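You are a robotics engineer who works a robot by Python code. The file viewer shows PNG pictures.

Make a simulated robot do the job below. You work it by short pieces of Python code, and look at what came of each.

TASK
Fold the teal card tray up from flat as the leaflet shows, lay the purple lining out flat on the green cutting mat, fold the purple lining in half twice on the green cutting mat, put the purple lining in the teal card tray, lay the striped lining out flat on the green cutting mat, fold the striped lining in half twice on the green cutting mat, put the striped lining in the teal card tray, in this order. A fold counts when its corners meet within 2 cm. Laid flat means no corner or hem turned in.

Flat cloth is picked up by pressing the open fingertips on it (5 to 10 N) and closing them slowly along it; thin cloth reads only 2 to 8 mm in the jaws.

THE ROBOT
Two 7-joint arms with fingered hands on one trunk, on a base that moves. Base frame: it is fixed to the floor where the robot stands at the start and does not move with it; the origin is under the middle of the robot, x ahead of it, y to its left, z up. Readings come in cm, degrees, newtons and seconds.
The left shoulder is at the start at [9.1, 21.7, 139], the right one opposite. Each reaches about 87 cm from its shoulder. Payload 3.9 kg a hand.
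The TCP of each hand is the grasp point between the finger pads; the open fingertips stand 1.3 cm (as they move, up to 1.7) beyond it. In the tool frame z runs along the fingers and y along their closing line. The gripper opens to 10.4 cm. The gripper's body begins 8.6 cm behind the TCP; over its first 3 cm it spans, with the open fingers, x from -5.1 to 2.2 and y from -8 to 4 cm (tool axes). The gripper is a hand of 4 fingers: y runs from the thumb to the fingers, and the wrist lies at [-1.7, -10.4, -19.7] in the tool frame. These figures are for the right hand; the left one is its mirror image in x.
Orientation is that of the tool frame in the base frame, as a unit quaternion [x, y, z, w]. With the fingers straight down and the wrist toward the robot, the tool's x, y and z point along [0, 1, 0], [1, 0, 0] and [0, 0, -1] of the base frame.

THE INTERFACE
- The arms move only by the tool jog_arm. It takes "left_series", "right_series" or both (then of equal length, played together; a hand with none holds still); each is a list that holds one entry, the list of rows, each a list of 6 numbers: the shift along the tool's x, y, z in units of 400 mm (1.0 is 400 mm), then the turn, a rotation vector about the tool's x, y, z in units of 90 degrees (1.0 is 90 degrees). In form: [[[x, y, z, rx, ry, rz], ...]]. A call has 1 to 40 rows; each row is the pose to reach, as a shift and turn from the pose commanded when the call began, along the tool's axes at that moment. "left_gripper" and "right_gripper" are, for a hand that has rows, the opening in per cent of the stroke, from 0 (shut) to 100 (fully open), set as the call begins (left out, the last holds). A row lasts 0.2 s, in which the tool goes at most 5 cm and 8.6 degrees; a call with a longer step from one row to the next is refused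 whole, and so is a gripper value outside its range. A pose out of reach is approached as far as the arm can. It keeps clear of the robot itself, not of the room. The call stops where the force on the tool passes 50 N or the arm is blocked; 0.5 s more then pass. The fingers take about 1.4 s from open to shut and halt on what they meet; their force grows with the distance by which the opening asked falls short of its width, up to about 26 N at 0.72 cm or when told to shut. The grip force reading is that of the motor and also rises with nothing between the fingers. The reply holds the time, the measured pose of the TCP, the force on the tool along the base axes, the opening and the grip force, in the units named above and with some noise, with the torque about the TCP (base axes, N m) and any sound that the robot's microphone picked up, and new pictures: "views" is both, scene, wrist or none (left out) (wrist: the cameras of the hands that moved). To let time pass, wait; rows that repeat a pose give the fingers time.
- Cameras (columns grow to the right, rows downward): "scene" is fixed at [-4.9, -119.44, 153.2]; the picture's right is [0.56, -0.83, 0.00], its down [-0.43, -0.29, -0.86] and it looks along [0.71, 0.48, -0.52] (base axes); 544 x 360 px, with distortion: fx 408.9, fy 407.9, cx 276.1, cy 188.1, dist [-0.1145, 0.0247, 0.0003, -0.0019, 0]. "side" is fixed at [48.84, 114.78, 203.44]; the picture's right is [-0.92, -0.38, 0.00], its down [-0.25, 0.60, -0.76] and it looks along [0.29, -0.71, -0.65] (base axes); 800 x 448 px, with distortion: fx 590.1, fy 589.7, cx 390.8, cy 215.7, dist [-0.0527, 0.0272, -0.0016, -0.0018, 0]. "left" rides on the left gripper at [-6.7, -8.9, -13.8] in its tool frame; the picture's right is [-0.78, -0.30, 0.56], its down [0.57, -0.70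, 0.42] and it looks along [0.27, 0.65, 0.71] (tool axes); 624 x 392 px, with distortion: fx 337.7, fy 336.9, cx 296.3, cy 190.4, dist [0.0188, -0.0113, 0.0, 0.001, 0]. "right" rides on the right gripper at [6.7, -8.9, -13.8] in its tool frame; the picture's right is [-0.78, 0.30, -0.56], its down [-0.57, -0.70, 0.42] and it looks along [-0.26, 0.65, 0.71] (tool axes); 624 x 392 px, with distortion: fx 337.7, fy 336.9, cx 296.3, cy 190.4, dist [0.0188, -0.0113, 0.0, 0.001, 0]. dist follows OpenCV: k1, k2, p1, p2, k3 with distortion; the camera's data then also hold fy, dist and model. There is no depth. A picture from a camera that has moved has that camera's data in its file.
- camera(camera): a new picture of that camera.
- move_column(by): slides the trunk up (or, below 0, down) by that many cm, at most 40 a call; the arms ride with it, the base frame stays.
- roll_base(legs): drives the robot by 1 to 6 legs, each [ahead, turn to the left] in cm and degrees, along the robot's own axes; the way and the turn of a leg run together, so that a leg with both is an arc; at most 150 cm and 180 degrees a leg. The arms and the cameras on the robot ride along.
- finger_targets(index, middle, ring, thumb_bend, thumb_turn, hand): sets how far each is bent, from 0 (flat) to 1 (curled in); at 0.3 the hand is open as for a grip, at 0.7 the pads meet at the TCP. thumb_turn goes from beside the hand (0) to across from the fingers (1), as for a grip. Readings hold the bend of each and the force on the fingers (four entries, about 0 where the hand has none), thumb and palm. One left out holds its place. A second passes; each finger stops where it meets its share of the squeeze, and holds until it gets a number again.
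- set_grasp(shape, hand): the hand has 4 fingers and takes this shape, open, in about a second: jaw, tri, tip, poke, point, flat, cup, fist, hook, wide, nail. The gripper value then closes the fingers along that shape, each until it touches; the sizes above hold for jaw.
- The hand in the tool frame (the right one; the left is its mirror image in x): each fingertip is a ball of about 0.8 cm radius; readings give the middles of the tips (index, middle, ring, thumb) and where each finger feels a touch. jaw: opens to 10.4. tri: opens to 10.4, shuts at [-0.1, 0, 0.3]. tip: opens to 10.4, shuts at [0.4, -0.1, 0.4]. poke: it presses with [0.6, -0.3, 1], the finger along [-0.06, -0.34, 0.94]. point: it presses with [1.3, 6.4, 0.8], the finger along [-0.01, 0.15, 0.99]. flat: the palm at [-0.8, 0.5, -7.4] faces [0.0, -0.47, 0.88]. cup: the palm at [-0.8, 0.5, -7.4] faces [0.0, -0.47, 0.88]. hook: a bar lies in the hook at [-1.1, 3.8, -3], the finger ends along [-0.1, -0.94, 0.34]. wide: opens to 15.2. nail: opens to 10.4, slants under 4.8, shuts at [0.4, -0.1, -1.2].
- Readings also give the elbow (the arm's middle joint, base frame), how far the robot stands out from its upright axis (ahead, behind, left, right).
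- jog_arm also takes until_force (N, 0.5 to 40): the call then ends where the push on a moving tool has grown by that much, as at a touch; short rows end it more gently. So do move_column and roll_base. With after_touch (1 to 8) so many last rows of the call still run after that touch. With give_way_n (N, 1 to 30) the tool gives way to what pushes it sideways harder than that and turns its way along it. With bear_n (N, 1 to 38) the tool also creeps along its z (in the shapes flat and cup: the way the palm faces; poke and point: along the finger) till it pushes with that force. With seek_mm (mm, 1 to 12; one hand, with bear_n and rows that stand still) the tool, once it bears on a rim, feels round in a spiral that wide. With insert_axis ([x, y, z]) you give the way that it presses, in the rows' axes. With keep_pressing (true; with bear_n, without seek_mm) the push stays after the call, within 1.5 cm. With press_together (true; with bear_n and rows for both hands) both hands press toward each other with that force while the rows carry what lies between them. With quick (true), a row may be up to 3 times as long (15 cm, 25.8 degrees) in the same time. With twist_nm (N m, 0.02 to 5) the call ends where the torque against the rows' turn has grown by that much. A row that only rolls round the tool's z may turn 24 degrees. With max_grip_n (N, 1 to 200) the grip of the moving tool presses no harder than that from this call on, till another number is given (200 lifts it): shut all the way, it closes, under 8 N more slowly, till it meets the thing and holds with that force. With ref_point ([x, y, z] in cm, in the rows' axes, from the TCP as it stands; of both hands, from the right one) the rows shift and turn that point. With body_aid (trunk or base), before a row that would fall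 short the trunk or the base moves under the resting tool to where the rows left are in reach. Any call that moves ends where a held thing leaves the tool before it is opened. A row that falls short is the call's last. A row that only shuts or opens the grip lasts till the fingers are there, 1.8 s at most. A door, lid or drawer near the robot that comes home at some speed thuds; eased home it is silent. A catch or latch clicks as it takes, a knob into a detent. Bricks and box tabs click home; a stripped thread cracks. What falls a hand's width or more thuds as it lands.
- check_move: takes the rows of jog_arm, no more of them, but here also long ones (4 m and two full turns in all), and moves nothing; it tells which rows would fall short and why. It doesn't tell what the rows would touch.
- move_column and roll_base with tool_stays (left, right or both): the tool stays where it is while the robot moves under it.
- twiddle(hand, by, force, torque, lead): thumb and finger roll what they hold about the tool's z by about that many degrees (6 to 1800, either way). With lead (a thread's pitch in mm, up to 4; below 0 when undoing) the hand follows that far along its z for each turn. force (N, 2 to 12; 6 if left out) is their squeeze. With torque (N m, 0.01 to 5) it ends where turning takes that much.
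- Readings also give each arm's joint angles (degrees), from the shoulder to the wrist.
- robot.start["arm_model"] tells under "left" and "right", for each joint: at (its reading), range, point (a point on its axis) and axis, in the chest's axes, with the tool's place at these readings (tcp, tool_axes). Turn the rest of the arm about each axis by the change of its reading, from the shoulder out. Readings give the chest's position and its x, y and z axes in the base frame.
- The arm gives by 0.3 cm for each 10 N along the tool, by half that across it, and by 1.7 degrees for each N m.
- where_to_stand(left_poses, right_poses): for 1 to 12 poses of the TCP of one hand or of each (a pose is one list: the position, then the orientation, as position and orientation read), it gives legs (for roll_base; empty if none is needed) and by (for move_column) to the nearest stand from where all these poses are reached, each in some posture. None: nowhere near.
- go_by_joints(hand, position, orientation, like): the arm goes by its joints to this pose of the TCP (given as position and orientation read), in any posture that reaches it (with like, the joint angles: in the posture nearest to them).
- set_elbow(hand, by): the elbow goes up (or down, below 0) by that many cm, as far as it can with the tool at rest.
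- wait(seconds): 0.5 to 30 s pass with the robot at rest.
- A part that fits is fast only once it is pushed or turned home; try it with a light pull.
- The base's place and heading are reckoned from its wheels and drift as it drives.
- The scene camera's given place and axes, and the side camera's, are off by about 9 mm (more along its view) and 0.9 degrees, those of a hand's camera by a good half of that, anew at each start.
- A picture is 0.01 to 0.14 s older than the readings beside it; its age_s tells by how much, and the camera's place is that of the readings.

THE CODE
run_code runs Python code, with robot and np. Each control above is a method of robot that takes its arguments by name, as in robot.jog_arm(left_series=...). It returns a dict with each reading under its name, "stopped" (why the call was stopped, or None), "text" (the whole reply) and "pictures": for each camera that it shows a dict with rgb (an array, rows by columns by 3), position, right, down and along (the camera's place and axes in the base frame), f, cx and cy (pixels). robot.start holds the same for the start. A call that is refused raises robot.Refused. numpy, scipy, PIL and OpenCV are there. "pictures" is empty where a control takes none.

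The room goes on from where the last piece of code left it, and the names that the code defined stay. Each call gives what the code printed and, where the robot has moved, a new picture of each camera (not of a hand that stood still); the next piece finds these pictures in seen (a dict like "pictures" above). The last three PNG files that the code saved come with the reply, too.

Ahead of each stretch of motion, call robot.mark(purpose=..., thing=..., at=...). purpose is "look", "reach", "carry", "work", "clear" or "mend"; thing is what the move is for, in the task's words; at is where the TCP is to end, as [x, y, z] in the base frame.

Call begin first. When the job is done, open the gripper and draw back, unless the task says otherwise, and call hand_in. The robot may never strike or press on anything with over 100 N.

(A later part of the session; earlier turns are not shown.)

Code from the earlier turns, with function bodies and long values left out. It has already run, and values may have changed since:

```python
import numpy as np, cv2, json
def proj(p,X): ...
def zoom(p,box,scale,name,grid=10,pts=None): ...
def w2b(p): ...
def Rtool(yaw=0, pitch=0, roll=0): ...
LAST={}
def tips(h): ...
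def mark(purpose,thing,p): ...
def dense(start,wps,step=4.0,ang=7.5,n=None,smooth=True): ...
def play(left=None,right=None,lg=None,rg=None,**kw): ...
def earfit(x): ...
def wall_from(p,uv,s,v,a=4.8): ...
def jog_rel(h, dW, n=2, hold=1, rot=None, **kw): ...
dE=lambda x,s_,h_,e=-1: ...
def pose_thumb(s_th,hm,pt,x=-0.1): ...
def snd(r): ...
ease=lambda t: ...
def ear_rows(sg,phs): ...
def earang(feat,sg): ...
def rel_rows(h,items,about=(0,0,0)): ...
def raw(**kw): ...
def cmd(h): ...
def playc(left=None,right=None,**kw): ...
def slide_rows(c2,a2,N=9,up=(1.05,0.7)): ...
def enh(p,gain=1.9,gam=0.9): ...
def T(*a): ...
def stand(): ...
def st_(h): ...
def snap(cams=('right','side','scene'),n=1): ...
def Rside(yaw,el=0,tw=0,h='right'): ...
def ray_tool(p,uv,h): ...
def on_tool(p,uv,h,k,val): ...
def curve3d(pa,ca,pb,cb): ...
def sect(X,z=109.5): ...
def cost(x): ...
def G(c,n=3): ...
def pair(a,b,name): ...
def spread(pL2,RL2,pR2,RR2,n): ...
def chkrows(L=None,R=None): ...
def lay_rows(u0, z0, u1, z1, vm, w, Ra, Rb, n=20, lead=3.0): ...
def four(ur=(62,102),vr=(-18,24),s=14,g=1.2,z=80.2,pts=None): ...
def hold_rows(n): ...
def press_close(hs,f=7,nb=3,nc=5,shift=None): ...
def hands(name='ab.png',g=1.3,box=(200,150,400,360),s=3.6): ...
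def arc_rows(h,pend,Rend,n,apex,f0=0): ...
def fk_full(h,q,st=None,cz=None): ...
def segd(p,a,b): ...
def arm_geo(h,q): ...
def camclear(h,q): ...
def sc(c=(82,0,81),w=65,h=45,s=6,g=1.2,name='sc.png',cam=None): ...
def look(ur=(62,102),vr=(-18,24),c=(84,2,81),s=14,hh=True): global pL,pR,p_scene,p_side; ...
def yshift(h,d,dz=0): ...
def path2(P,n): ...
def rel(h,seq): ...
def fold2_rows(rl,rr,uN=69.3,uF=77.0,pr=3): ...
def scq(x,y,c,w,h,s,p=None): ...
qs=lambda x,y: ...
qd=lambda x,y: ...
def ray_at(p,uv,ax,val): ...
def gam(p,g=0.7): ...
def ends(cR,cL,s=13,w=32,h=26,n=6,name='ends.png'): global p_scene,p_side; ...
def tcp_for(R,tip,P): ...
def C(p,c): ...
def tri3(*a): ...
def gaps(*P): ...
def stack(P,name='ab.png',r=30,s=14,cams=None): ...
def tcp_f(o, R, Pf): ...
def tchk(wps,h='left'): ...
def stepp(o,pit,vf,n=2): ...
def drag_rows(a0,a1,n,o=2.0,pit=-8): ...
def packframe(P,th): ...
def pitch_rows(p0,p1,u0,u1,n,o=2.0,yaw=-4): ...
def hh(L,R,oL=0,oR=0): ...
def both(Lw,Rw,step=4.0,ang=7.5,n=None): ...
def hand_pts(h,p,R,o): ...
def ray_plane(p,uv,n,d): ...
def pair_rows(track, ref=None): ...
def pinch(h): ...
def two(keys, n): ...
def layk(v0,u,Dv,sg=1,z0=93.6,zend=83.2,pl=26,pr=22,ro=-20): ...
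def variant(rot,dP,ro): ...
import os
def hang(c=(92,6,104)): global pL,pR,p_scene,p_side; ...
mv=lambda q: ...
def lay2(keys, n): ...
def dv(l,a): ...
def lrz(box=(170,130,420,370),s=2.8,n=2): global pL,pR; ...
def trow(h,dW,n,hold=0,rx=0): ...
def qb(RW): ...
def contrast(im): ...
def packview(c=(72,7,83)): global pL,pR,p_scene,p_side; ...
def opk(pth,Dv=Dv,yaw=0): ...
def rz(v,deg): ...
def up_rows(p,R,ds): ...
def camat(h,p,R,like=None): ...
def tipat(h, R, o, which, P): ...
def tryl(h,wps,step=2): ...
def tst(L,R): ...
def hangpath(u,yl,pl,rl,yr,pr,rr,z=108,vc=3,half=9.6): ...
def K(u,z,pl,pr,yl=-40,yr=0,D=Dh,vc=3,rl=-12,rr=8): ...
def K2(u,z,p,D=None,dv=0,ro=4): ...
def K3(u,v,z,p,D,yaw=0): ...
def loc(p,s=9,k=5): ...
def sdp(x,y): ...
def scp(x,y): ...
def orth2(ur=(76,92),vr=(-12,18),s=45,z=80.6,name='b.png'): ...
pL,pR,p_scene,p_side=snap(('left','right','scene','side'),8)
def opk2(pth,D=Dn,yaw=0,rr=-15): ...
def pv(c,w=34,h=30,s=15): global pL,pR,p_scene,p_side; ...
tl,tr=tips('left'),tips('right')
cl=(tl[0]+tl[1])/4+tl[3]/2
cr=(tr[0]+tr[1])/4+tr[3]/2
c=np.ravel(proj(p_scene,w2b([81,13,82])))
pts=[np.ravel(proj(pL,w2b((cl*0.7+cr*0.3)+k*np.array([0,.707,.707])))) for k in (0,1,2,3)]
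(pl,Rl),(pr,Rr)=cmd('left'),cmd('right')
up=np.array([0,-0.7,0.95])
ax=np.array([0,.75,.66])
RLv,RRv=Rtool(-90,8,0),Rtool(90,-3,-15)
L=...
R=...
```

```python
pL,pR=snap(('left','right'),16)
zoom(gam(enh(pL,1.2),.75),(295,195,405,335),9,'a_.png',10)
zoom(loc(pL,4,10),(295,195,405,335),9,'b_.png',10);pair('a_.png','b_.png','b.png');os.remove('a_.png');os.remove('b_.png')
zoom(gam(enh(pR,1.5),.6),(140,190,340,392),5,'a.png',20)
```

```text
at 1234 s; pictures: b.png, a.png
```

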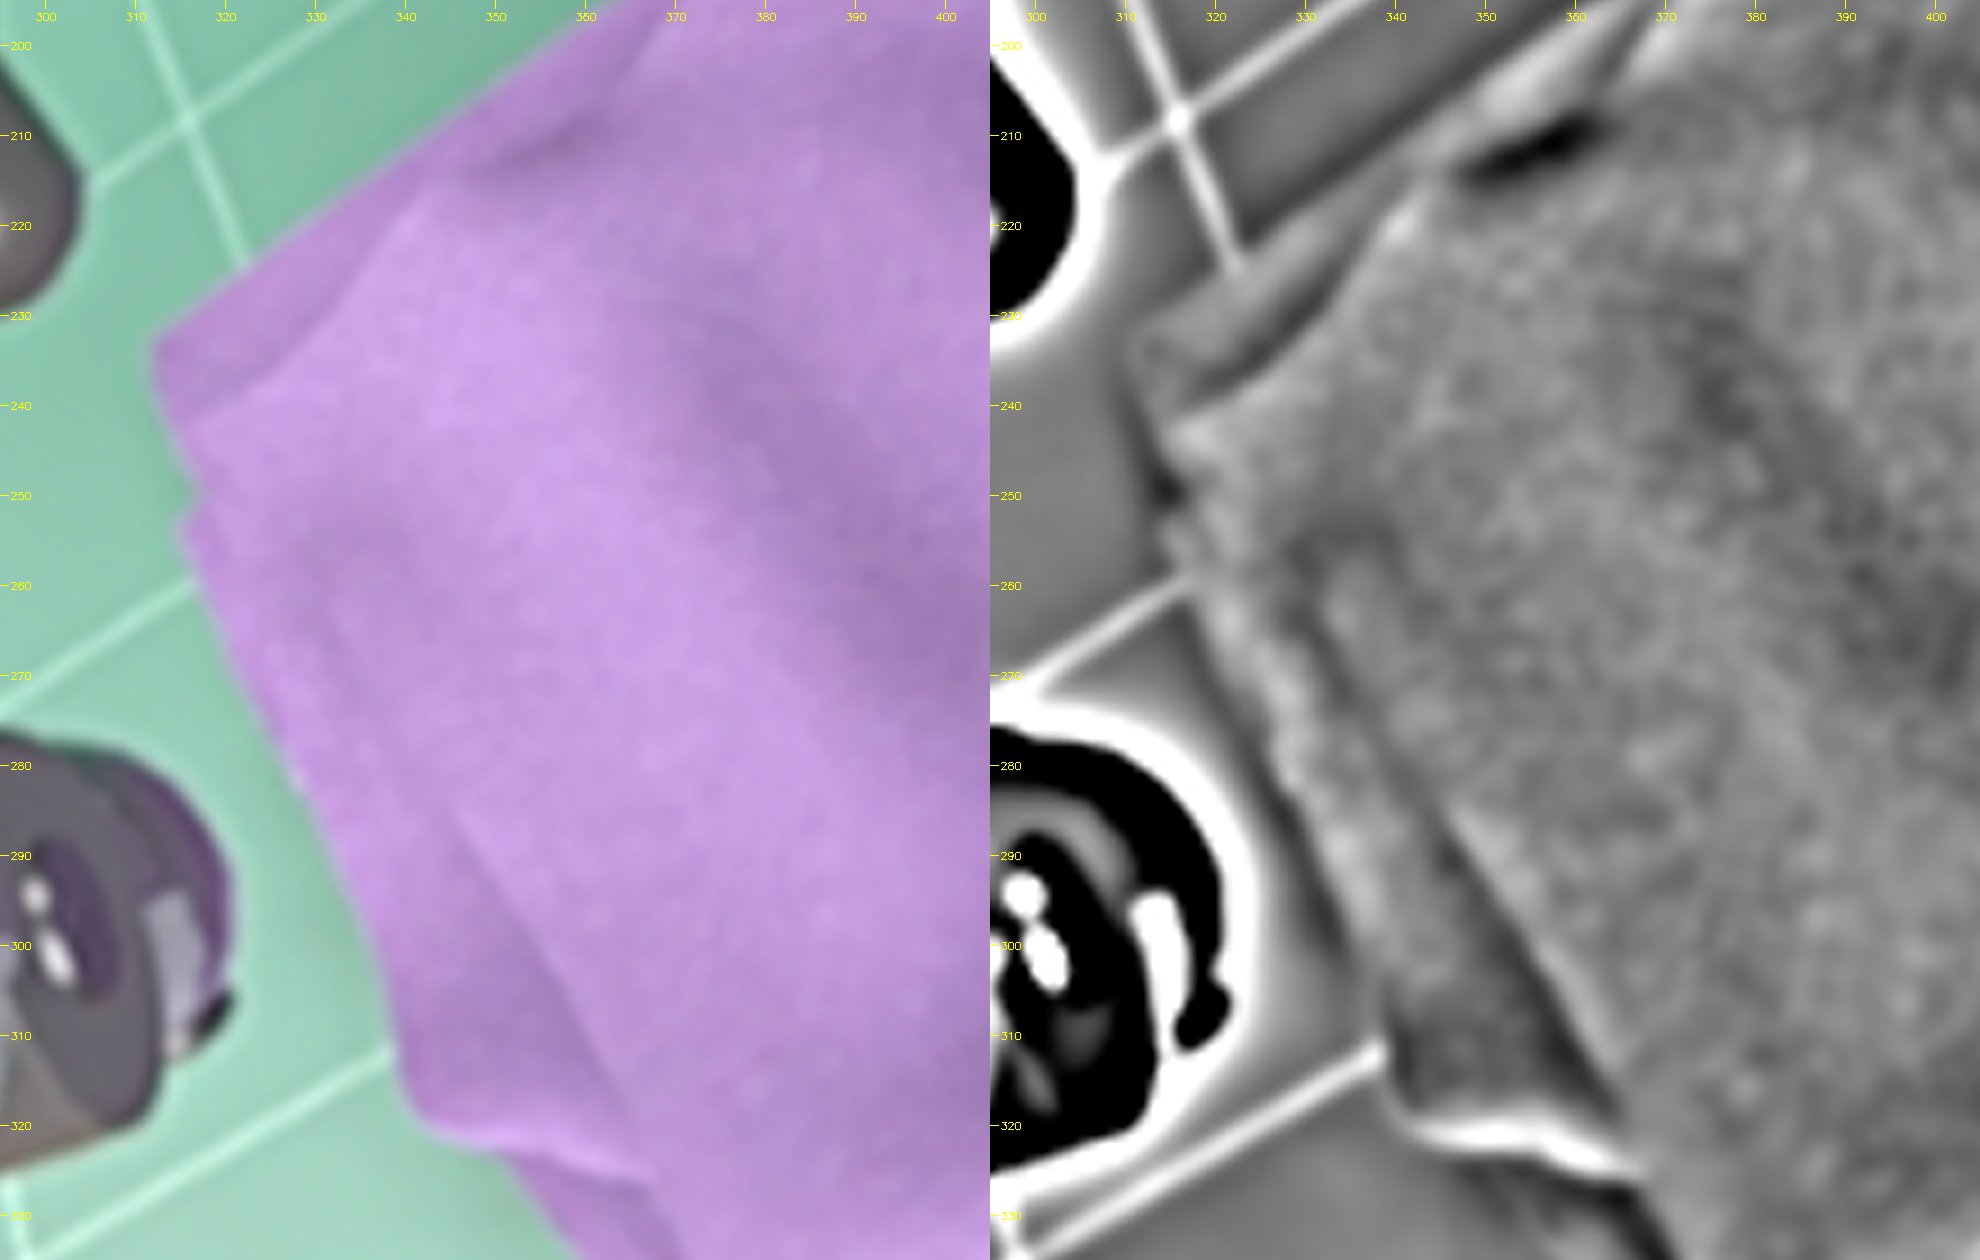

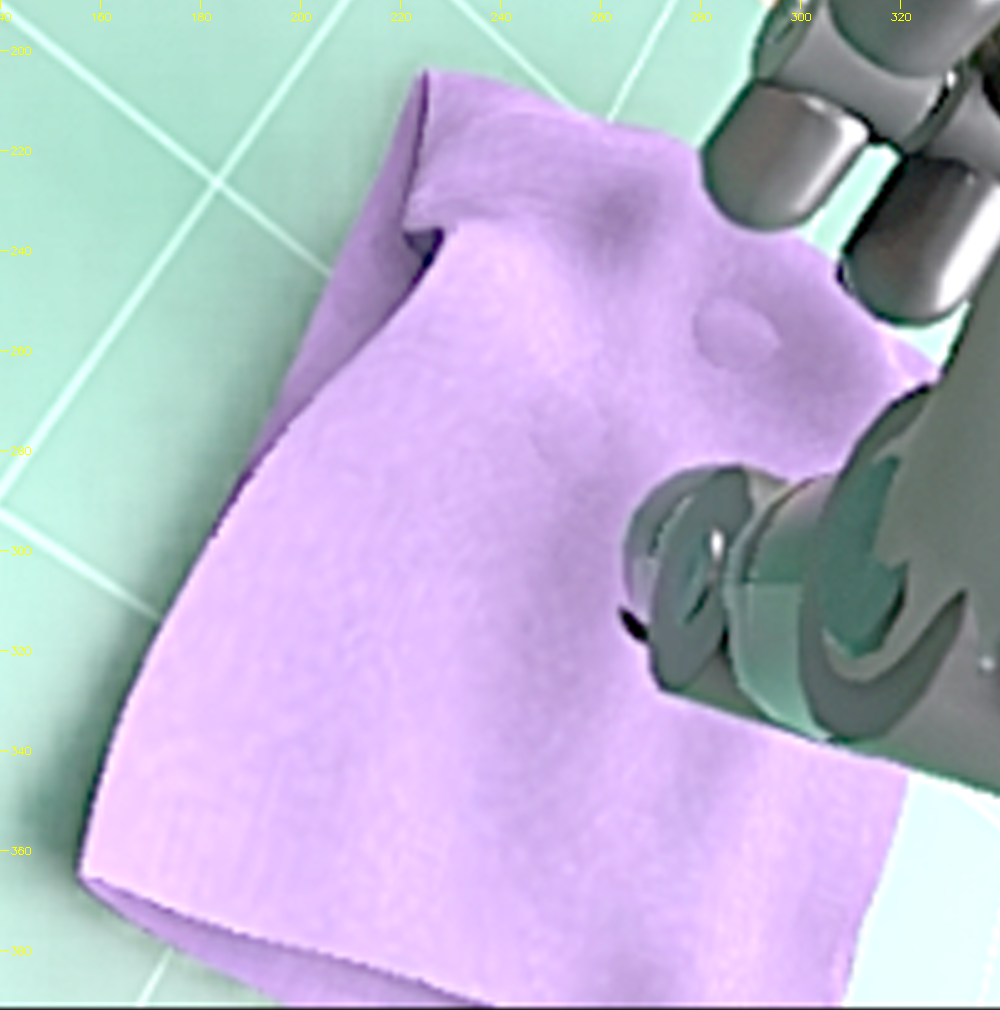

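```python
for n,uv,zs in (('top inner',(311.7,233),(80.4,80.8,81.2)),('top outer',(315,243),(80.8,81.2,81.6)),('lower',(314.3,254),(80.3,80.6))):
    print(n,[ray_at(pL,uv,2,z).tolist() for z in zs])
print(T((pL,(311.7,233)),(p_scene,(224.7,196))))
print(T((pL,(315,243)),(p_scene,(222,192.5))))
print('near',T((pR,(156,366)),(p_scene,(187,204.3))))
print('nose near',T((pR,(225,204)),(pL,(584,240))),'pleat',T((pL,(343,321)),(p_scene,(214,180.5))),'nose far',T((pL,(397,375)),(p_scene,(206,177))))
print('dimple',T((pL,(458,291)),(pR,(287,257))))
```

```text
top inner [[89.2, 4.2, 80.4], [89.1, 4.6, 80.8], [88.9, 5.0, 81.2]]
top outer [[89.1, 5.7, 80.8], [88.9, 6.1, 81.2], [88.7, 6.4, 81.6]]
lower [[89.7, 6.3, 80.3], [89.6, 6.5, 80.6]]
(array([89.2,  4.1, 80.2]), array([[ 1.3, -0.4],
       [ 0.3, -0.2]]))
(array([88.9,  5.7, 80.7]), array([[ 2. , -0.7],
       [ 0.5, -0.3]]))
near (array([76.4,  3.8, 80.9]), array([[-3.4, -1. ],
       [ 0.5, -0.4]]))
nose near (array([74.9, 15.5, 80.6]), array([[-0.8, -2.4],
       [-5. ,  0.1]])) pleat (array([88.7, 13.3, 81.5]), array([[ 1.9, -0.6],
       [ 0.3, -0.2]])) nose far (array([86.9, 17.4, 81.1]), array([[ 0.2, -0. ],
       [ 0. , -0. ]]))
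dimple (array([81.7, 15. , 81.6]), array([[-4.9, -0.7],
       [-1.5, -2.6]]))
at 1234 s; pictures: none, as the robot has not moved
```

```python
RLp,RRp=Rtool(-87.5,-1.6,-5),Rtool(92.5,5.6,-15)
PLp=tipat('left',RLp,87,'middle',(86.4,4.65,81.1));PRp=tipat('right',RRp,82,'thumb',(77.5,4.3,81.2))
print(PLp,PRp)
L,R=both([(PLp+[0.5,0.5,4],RLp),(PLp+[0,0,1.2],RLp)],[(PRp+[-0.5,0,4],RRp),(PRp+[0,0,1.2],RRp)],step=1.2)
print(len(L),min(hh(L,R,9,8.5)));assert chkrows(L,R) and min(hh(L,R,9,8.5))[0]>0.9
mark('mend','purple lining',(81.3,9.6,81.7))
play(L,R,87,82)
for h in ('left','right'): st_(h);print(np.round(tips(h),2).tolist())
pv((81,8,81),w=30,h=22,s=18)
```

```text
[85.10852092  9.90679099 81.74281126] [77.21655033  9.30867034 81.93448877]
7 (2.6, 25, 16)
  > stops so far: 2, the hardest at 80 N
left 1235.6 None p [85.18  9.88 82.98] F [ 0.1 -0.1 -0.2] open 9.18 grip 0.1 ff [0.1, 0.0, 0.0, 0.1, 0.1, 0.1] bend [0.35, 0.35, 0.35, 0.34, 0.98]
[[84.11, 4.59, 82.54], [86.42, 4.53, 82.38], [88.81, 4.71, 82.55], [84.89, 15.26, 82.84]]
right 1235.6 None p [77.34  9.39 83.25] F [ 0.5 -0.2  0.3] open 8.49 grip 0.1 ff [0.1, 0.0, 0.0, 0.0, 0.0, 0.0] bend [0.37, 0.37, 0.37, 0.38, 0.98]
[[76.26, 14.33, 83.02], [78.31, 14.46, 83.61], [80.39, 14.42, 84.5], [77.56, 4.33, 82.43]]
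at 1236 s; pictures: scene, right, left, side, sc.png, lr.png
```

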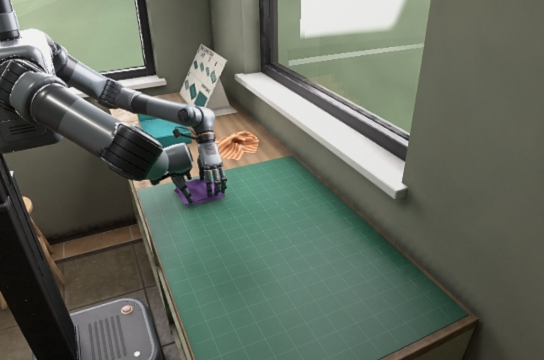

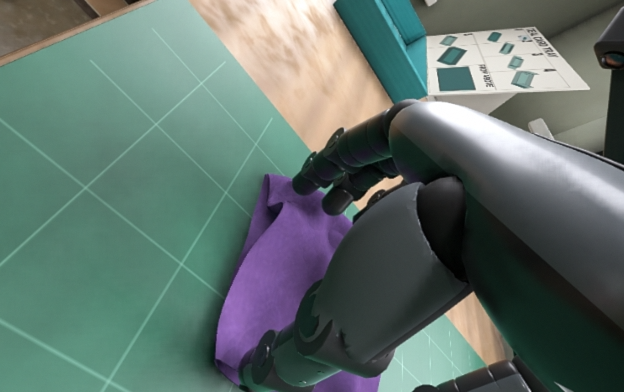

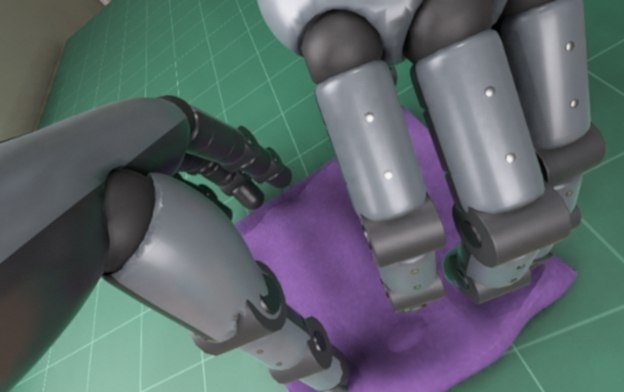

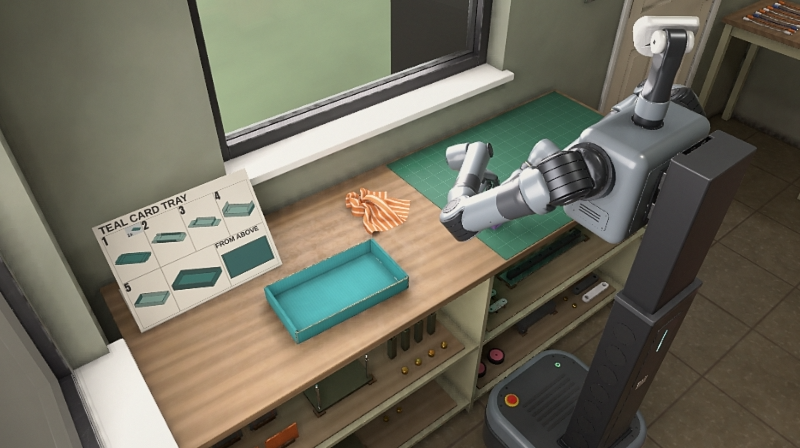

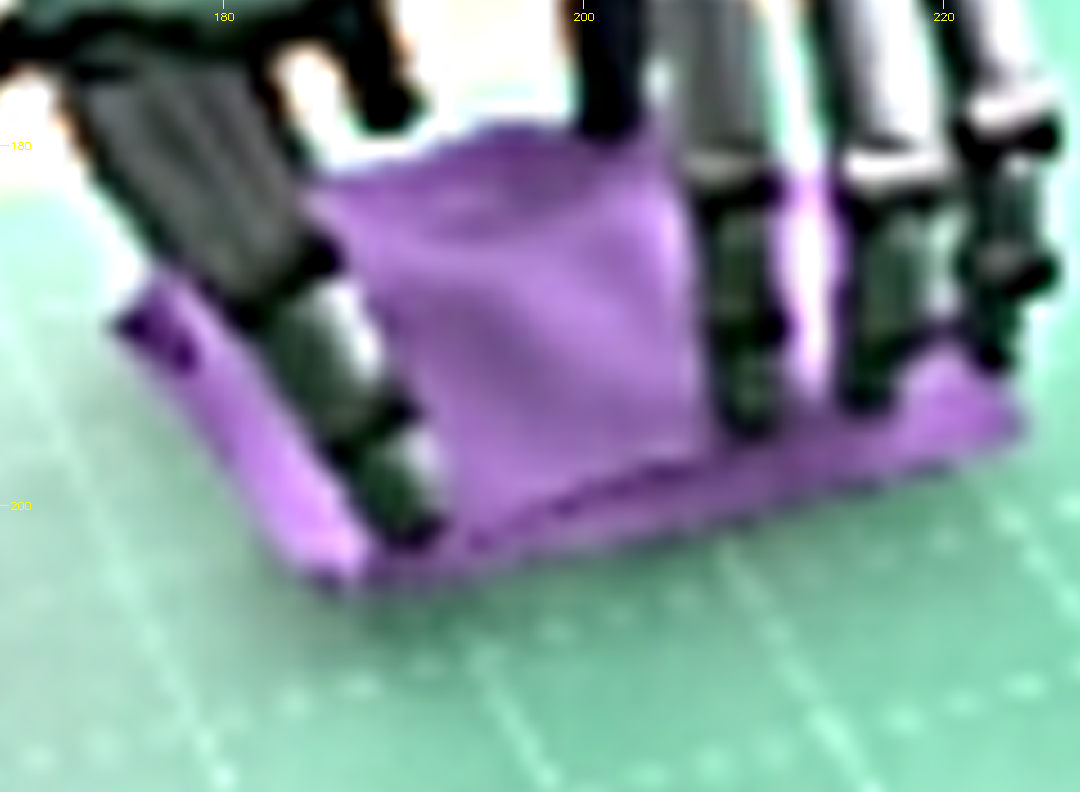

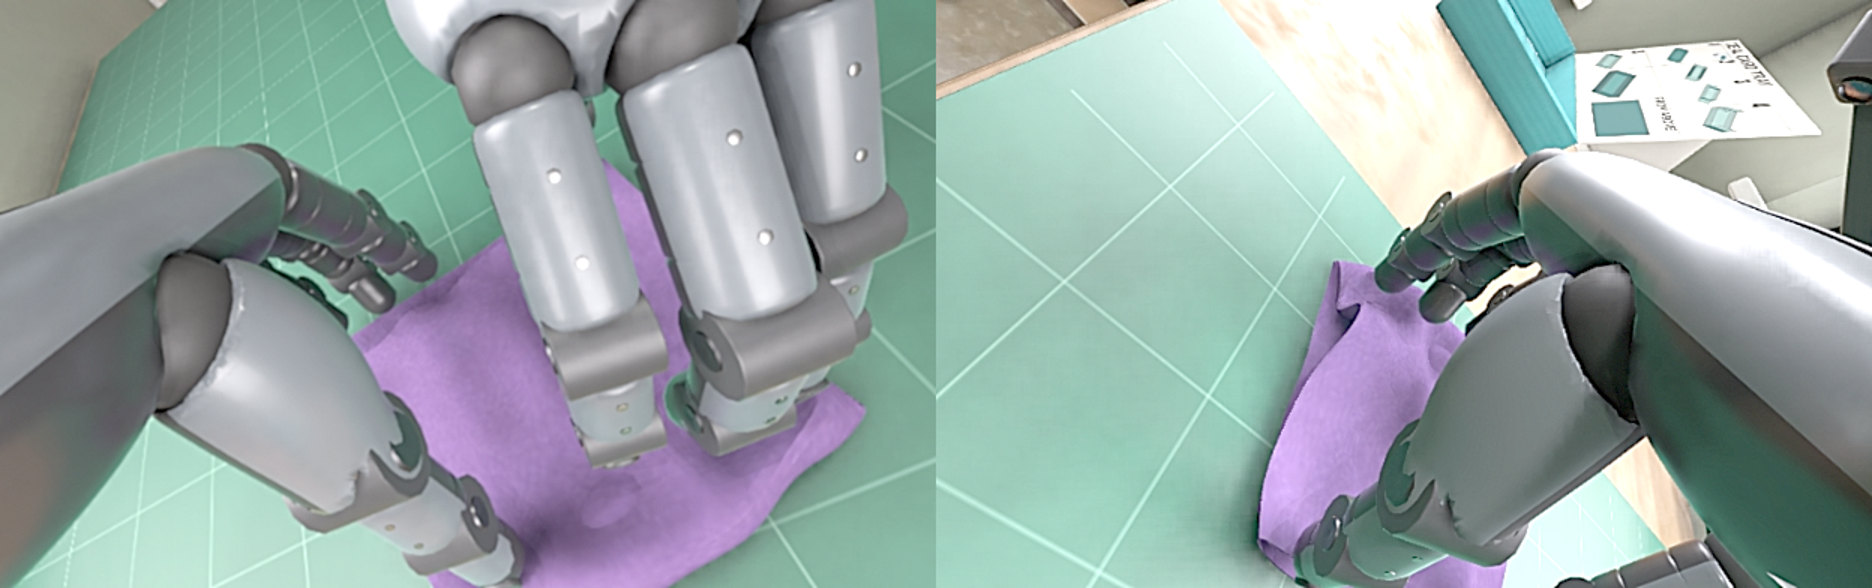

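```python
L,R=both([(PLp+[0,0.1,0.2],RLp)],[(PRp+[0,0.05,0.15],RRp)],step=0.5);play(L,R)
raw(left_series=hold_rows(3),right_series=hold_rows(3),bear_n=3.5)
for h in ('left','right'): st_(h);print(np.round(tips(h),2).tolist())
p_scene=G('scene',8);sc((81,8,81),w=30,h=22,s=16,g=1.7,name='s0.png')
raw(left_series=trow('left',(0,0.5,0),2,2),right_series=trow('right',(0,0.5,0),2,2),left_gripper=70.,right_gripper=66.,bear_n=3.5)
for h in ('left','right'): st_(h);print(np.round(tips(h),2).tolist())
pv((81,8,81),w=30,h=22,s=16);pair('s0.png','sc.png','a.png');os.remove('s0.png');os.remove('sc.png')
```

```text
> stops so far: 2, the hardest at 80 N
  > stops so far: 2, the hardest at 80 N
left 1237.5 None p [84.96 10.02 81.85] F [0.4 0.5 3. ] open 9.18 grip 0.0 ff [0.0, 1.0, 0.0, 0.0, 0.1, 0.0] bend [0.35, 0.35, 0.35, 0.34, 0.98]
[[83.94, 4.72, 81.38], [86.25, 4.68, 81.24], [88.64, 4.88, 81.42], [84.62, 15.4, 81.73]]
right 1237.5 None p [77.18  9.43 82.03] F [-0.8 -0.4  4.2] open 8.49 grip 0.0 ff [0.0, 0.0, 0.0, 0.1, 0.0, 0.0] bend [0.37, 0.37, 0.37, 0.38, 0.99]
[[76.07, 14.36, 81.8], [78.1, 14.5, 82.41], [80.18, 14.47, 83.33], [77.46, 4.31, 81.17]]
  > stops so far: 2, the hardest at 80 N
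left 1239.0 None p [84.99 10.42 81.8 ] F [ 0.3 -1.   2.1] open 4.19 grip 6.0 ff [0.0, 0.4, 0.1, 0.0, 0.0, 0.0] bend [0.55, 0.51, 0.5, 0.6, 1.0]
[[84.23, 7.54, 81.38], [86.2, 7.14, 81.37], [88.48, 7.03, 81.49], [84.75, 12.33, 81.76]]
right 1239.0 None p [77.27  9.78 81.77] F [-0.2 -0.3  0.4] open 3.55 grip 2.7 ff [0.0, 0.1, 0.0, 0.0, 0.2, 0.0] bend [0.58, 0.56, 0.57, 0.6, 1.0]
[[76.36, 12.21, 81.52], [78.27, 12.52, 82.06], [80.26, 12.39, 82.86], [77.29, 7.9, 81.38]]
at 1240 s; pictures: scene, right, left, side, lr.png, a.png
```

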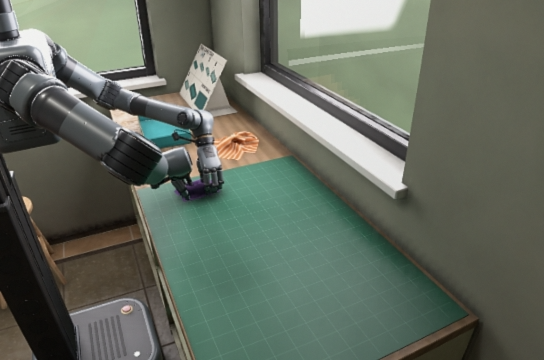

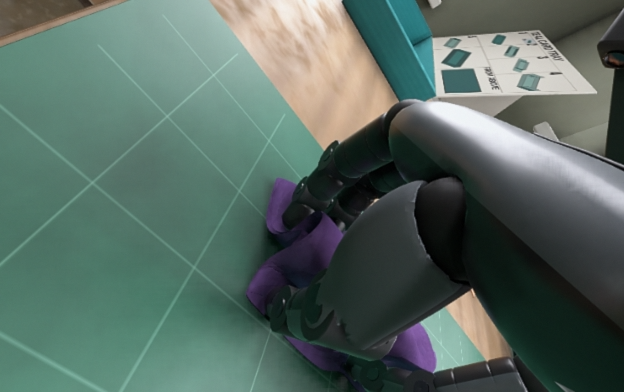

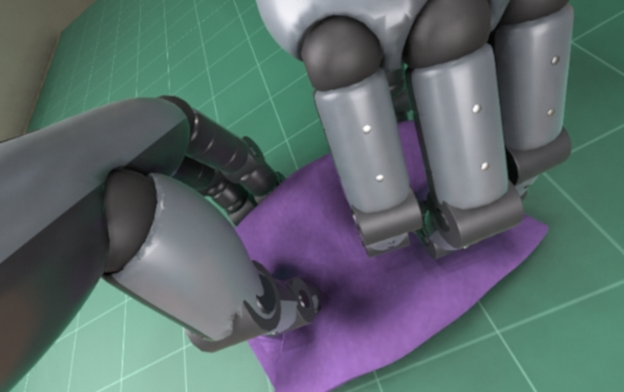

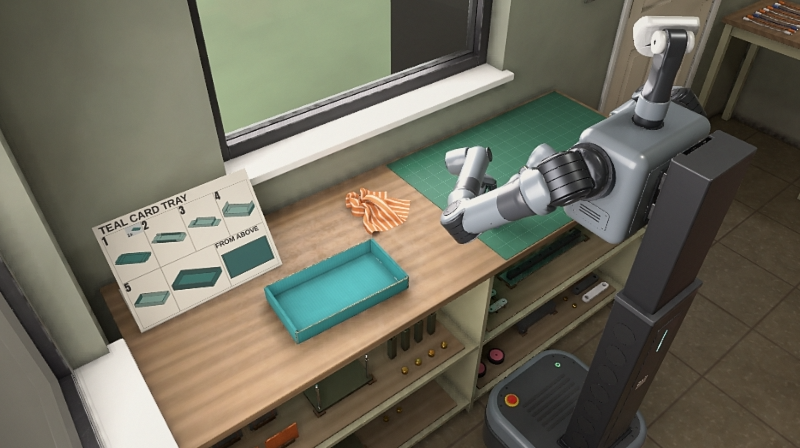

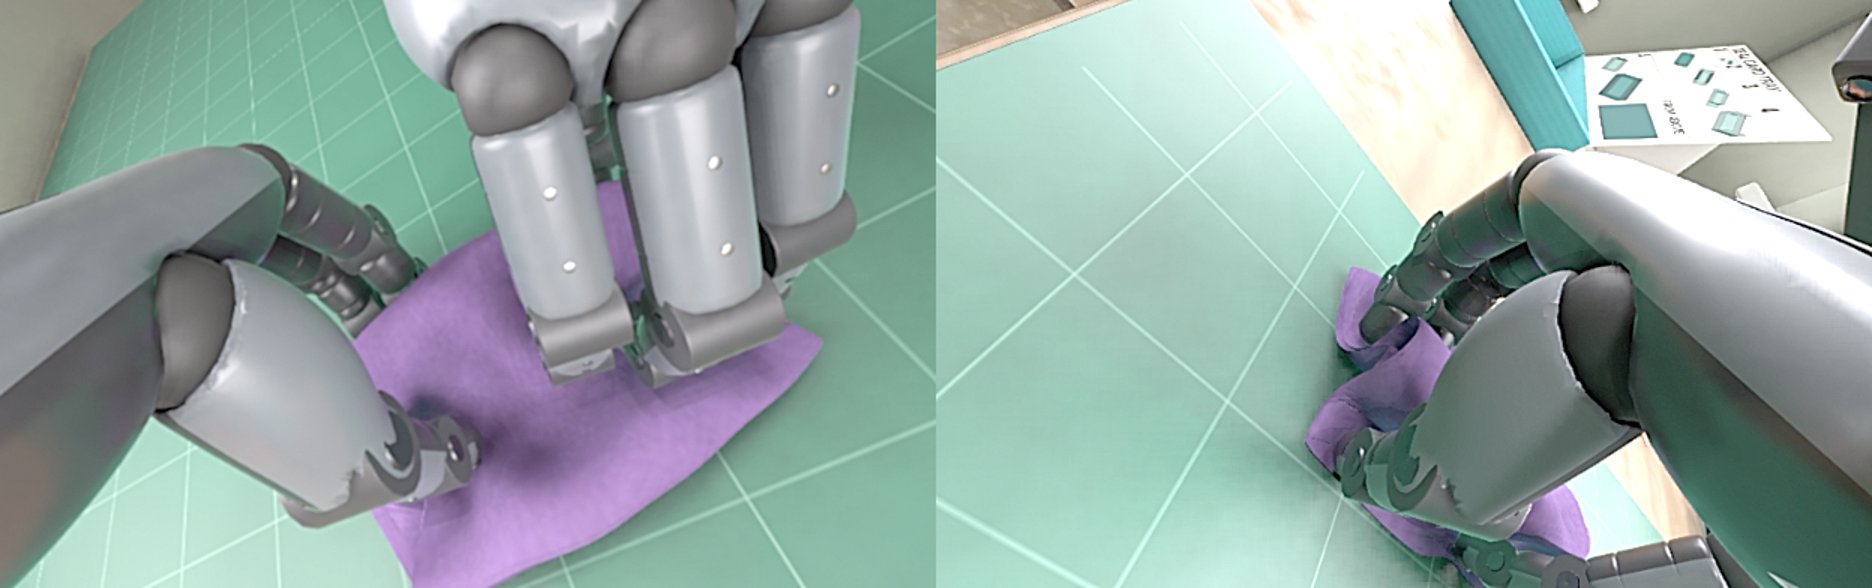

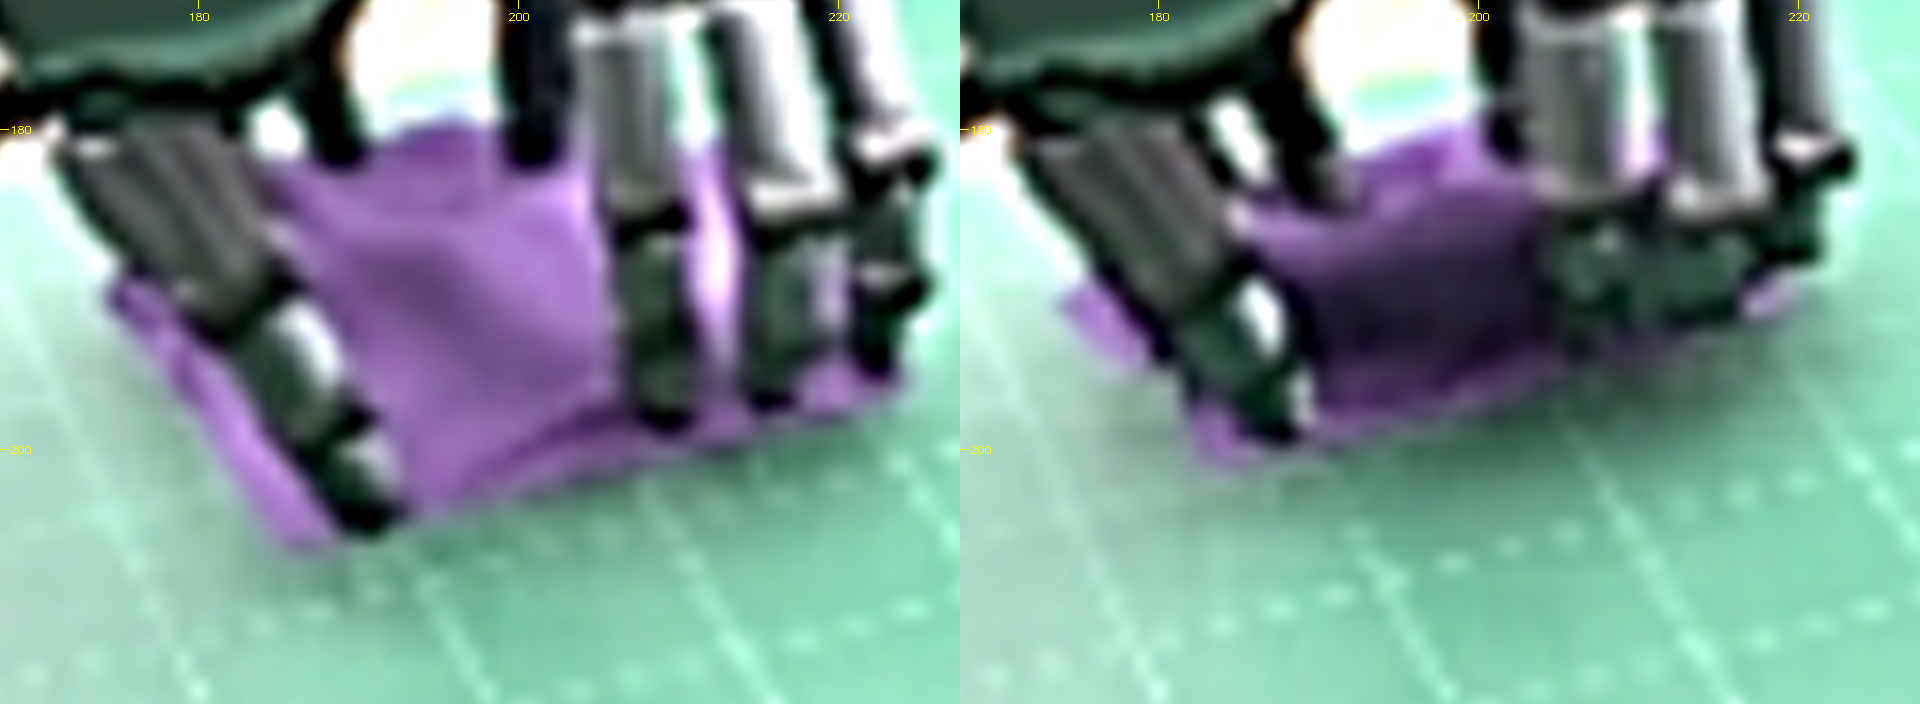

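```python
pL,pR,p_scene=snap(('left','right','scene'),10)
zoom(gam(enh(pR,1.6),.55),(220,160,450,392),5,'a.png',20)
sc((81,8,81),w=28,h=16,s=24,g=2.0)
print(LAST['text'])
```

```text
time_s: 1239.0
left_position: [78.75, -33.61, 81.8]
left_orientation: [0.971, -0.235, -0.037, -0.022]
left_contact_force: [-0.2, -1.0, 2.1]
left_mean force: [-0.39, -0.68, 2.65]
left_wrist_torque: [-0.05, 0.01, -0.01]
left_opening: 4.19
left_grip_force: 6.0
left_shape: jaw
left_bend: [0.55, 0.51, 0.5, 0.6, 1.0]
left_finger forces: [0.0, 0.4, 0.1, 0.0, 0.0, 0.0]
left_fingertips: [[-0.87, 2.84, 0.42], [1.08, 3.34, 0.26], [3.33, 3.56, -0.05], [-0.13, -1.92, 0.1]]
left_touch: [-, [1.58, 3.17, 1.23], -, -]
left_joint angles: [37.5, 27.7, -54.7, 86.3, 71.6, -60.1, -38.6]
left_elbow: [75.38, 6.83, 108.26]
right_position: [71.76, -30.29, 81.77]
right_orientation: [0.242, 0.96, 0.016, 0.141]
right_contact_force: [-0.3, -0.2, 0.4]
right_mean force: [0.34, -0.28, 0.98]
right_wrist_torque: [-0.03, 0.01, -0.02]
right_opening: 3.55
right_grip_force: 2.7
right_shape: jaw
right_bend: [0.58, 0.56, 0.57, 0.6, 1.0]
right_finger forces: [0.0, 0.1, 0.0, 0.0, 0.2, 0.0]
right_fingertips: [[0.91, 2.43, 0.26], [-1.08, 2.71, 0.27], [-3.21, 2.57, 0.01], [0.12, -1.91, 0.18]]
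right_joint angles: [47.1, 56.1, -92.3, 114.3, 40.2, -16.9, -9.7]
right_elbow: [37.21, -56.15, 117.13]
left joints allow a turn about the tool's z of: [70.0, -80.0]
right joints allow a turn about the tool's z of: [100.0, -30.0]
trunk travel left (down, up): [-72.9, 21.1]
robot x, y, heading: [35.66, -6.57, -30.4]
stands out: [58.2, 24.4, 39.1, 49.5]
chest position: [36.01, -6.59, 127.68]
chest axes: [[0.862, -0.507, 0.0001], [0.507, 0.862, 0.0], [-0.0001, 0.0, 1.0]]
stops so far: 2, the hardest at 80 N
at 1240 s; pictures: a.png, sc.png
```

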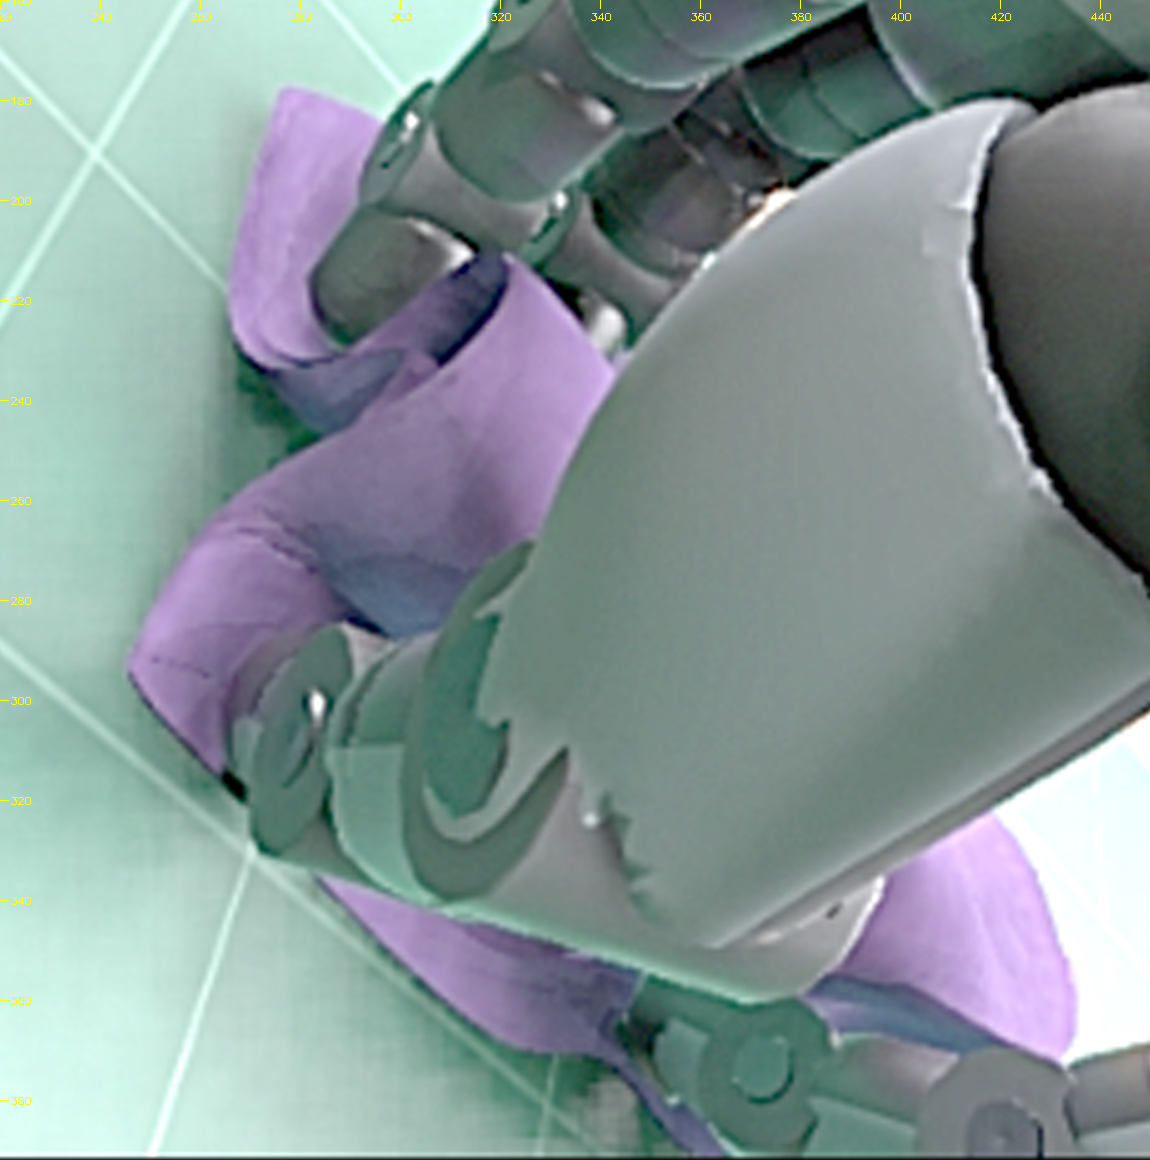

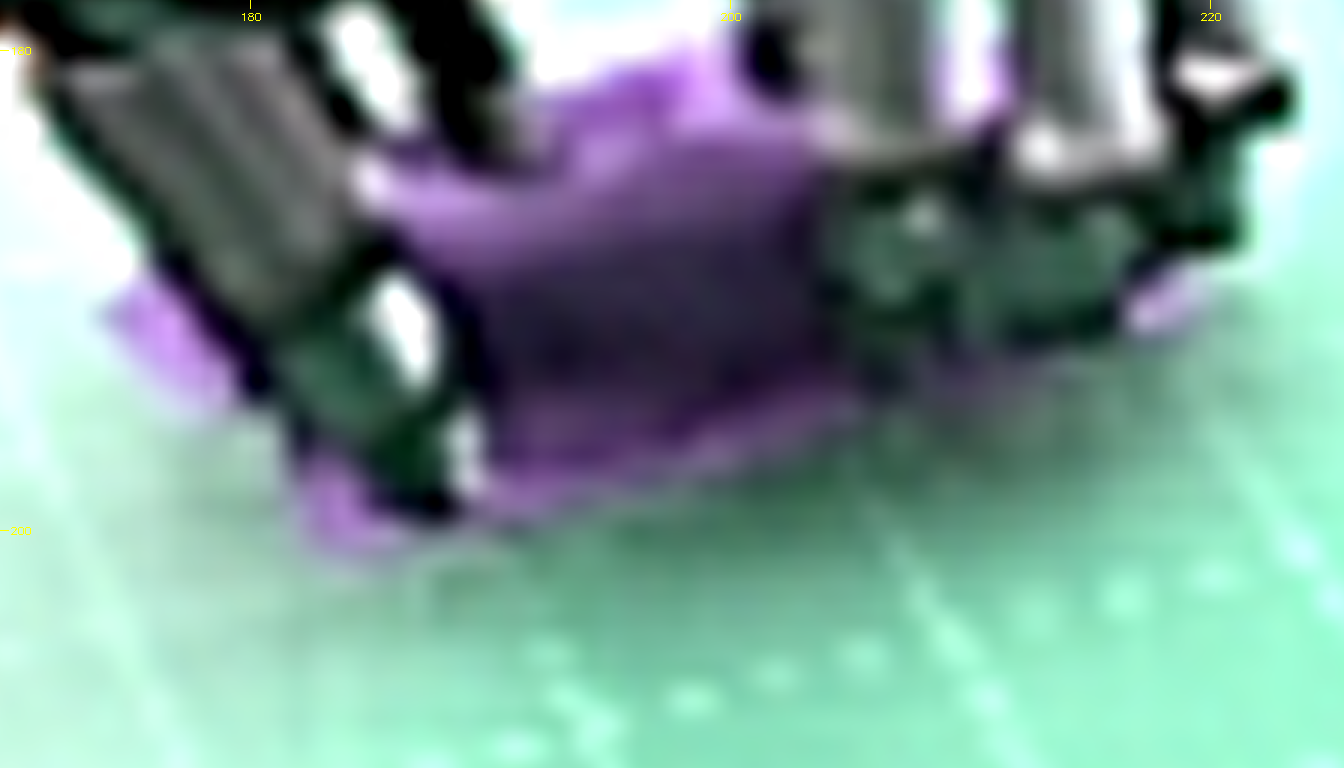

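```python
raw(left_series=hold_rows(2),right_series=hold_rows(2),bear_n=4)
for h in ('left','right'): st_(h)
raw(left_series=hold_rows(4),right_series=hold_rows(4),left_gripper=72.,right_gripper=67.,bear_n=4)
for h in ('left','right'): st_(h);print(np.round(tips(h),2).tolist())
pL,pR,p_scene=snap(('left','right','scene'),8)
zoom(gam(enh(pR,1.6),.55),(200,150,450,392),4.5,'a.png',20)
sc((81,8,81),w=28,h=16,s=22,g=2.0)
zoom(gam(enh(pL,1.3),.7),(200,100,600,392),3.5,'b.png',20)
```

```text
> stops so far: 2, the hardest at 80 N
left 1240.5 None p [84.98 10.38 81.76] F [ 0.6 -0.6  2.4] open 3.29 grip 0.4 ff [0.1, 0.5, 0.1, 0.1, 0.0, 0.1] bend [0.58, 0.59, 0.62, 0.57, 1.0]
right 1240.5 None p [77.23  9.76 81.96] F [ 0.2 -0.6  4.6] open 3.3 grip 0.3 ff [0.1, 0.0, 0.1, 0.1, 2.4, 0.0] bend [0.58, 0.57, 0.62, 0.58, 1.0]
  > stops so far: 2, the hardest at 80 N
left 1242.7 None p [84.98 10.4  81.83] F [ 0.1 -1.1  4. ] open 7.5 grip 0.1 ff [0.0, 1.3, 0.1, 0.1, 0.0, 0.0] bend [0.41, 0.38, 0.42, 0.42, 0.99]
[[84.08, 5.89, 81.42], [86.38, 5.57, 81.35], [88.43, 6.08, 81.42], [84.67, 15.01, 81.65]]
right 1242.7 None p [77.21  9.97 81.9 ] F [-0.7  1.4  4.8] open 6.84 grip 0.1 ff [0.0, 0.0, 0.0, 0.0, 2.2, 0.0] bend [0.43, 0.43, 0.44, 0.44, 1.0]
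[[76.05, 14.22, 81.66], [78.22, 14.21, 82.23], [80.27, 14.18, 83.17], [77.53, 5.9, 81.2]]
at 1243 s; pictures: scene, right, left, side, a.png, sc.png, b.png
```

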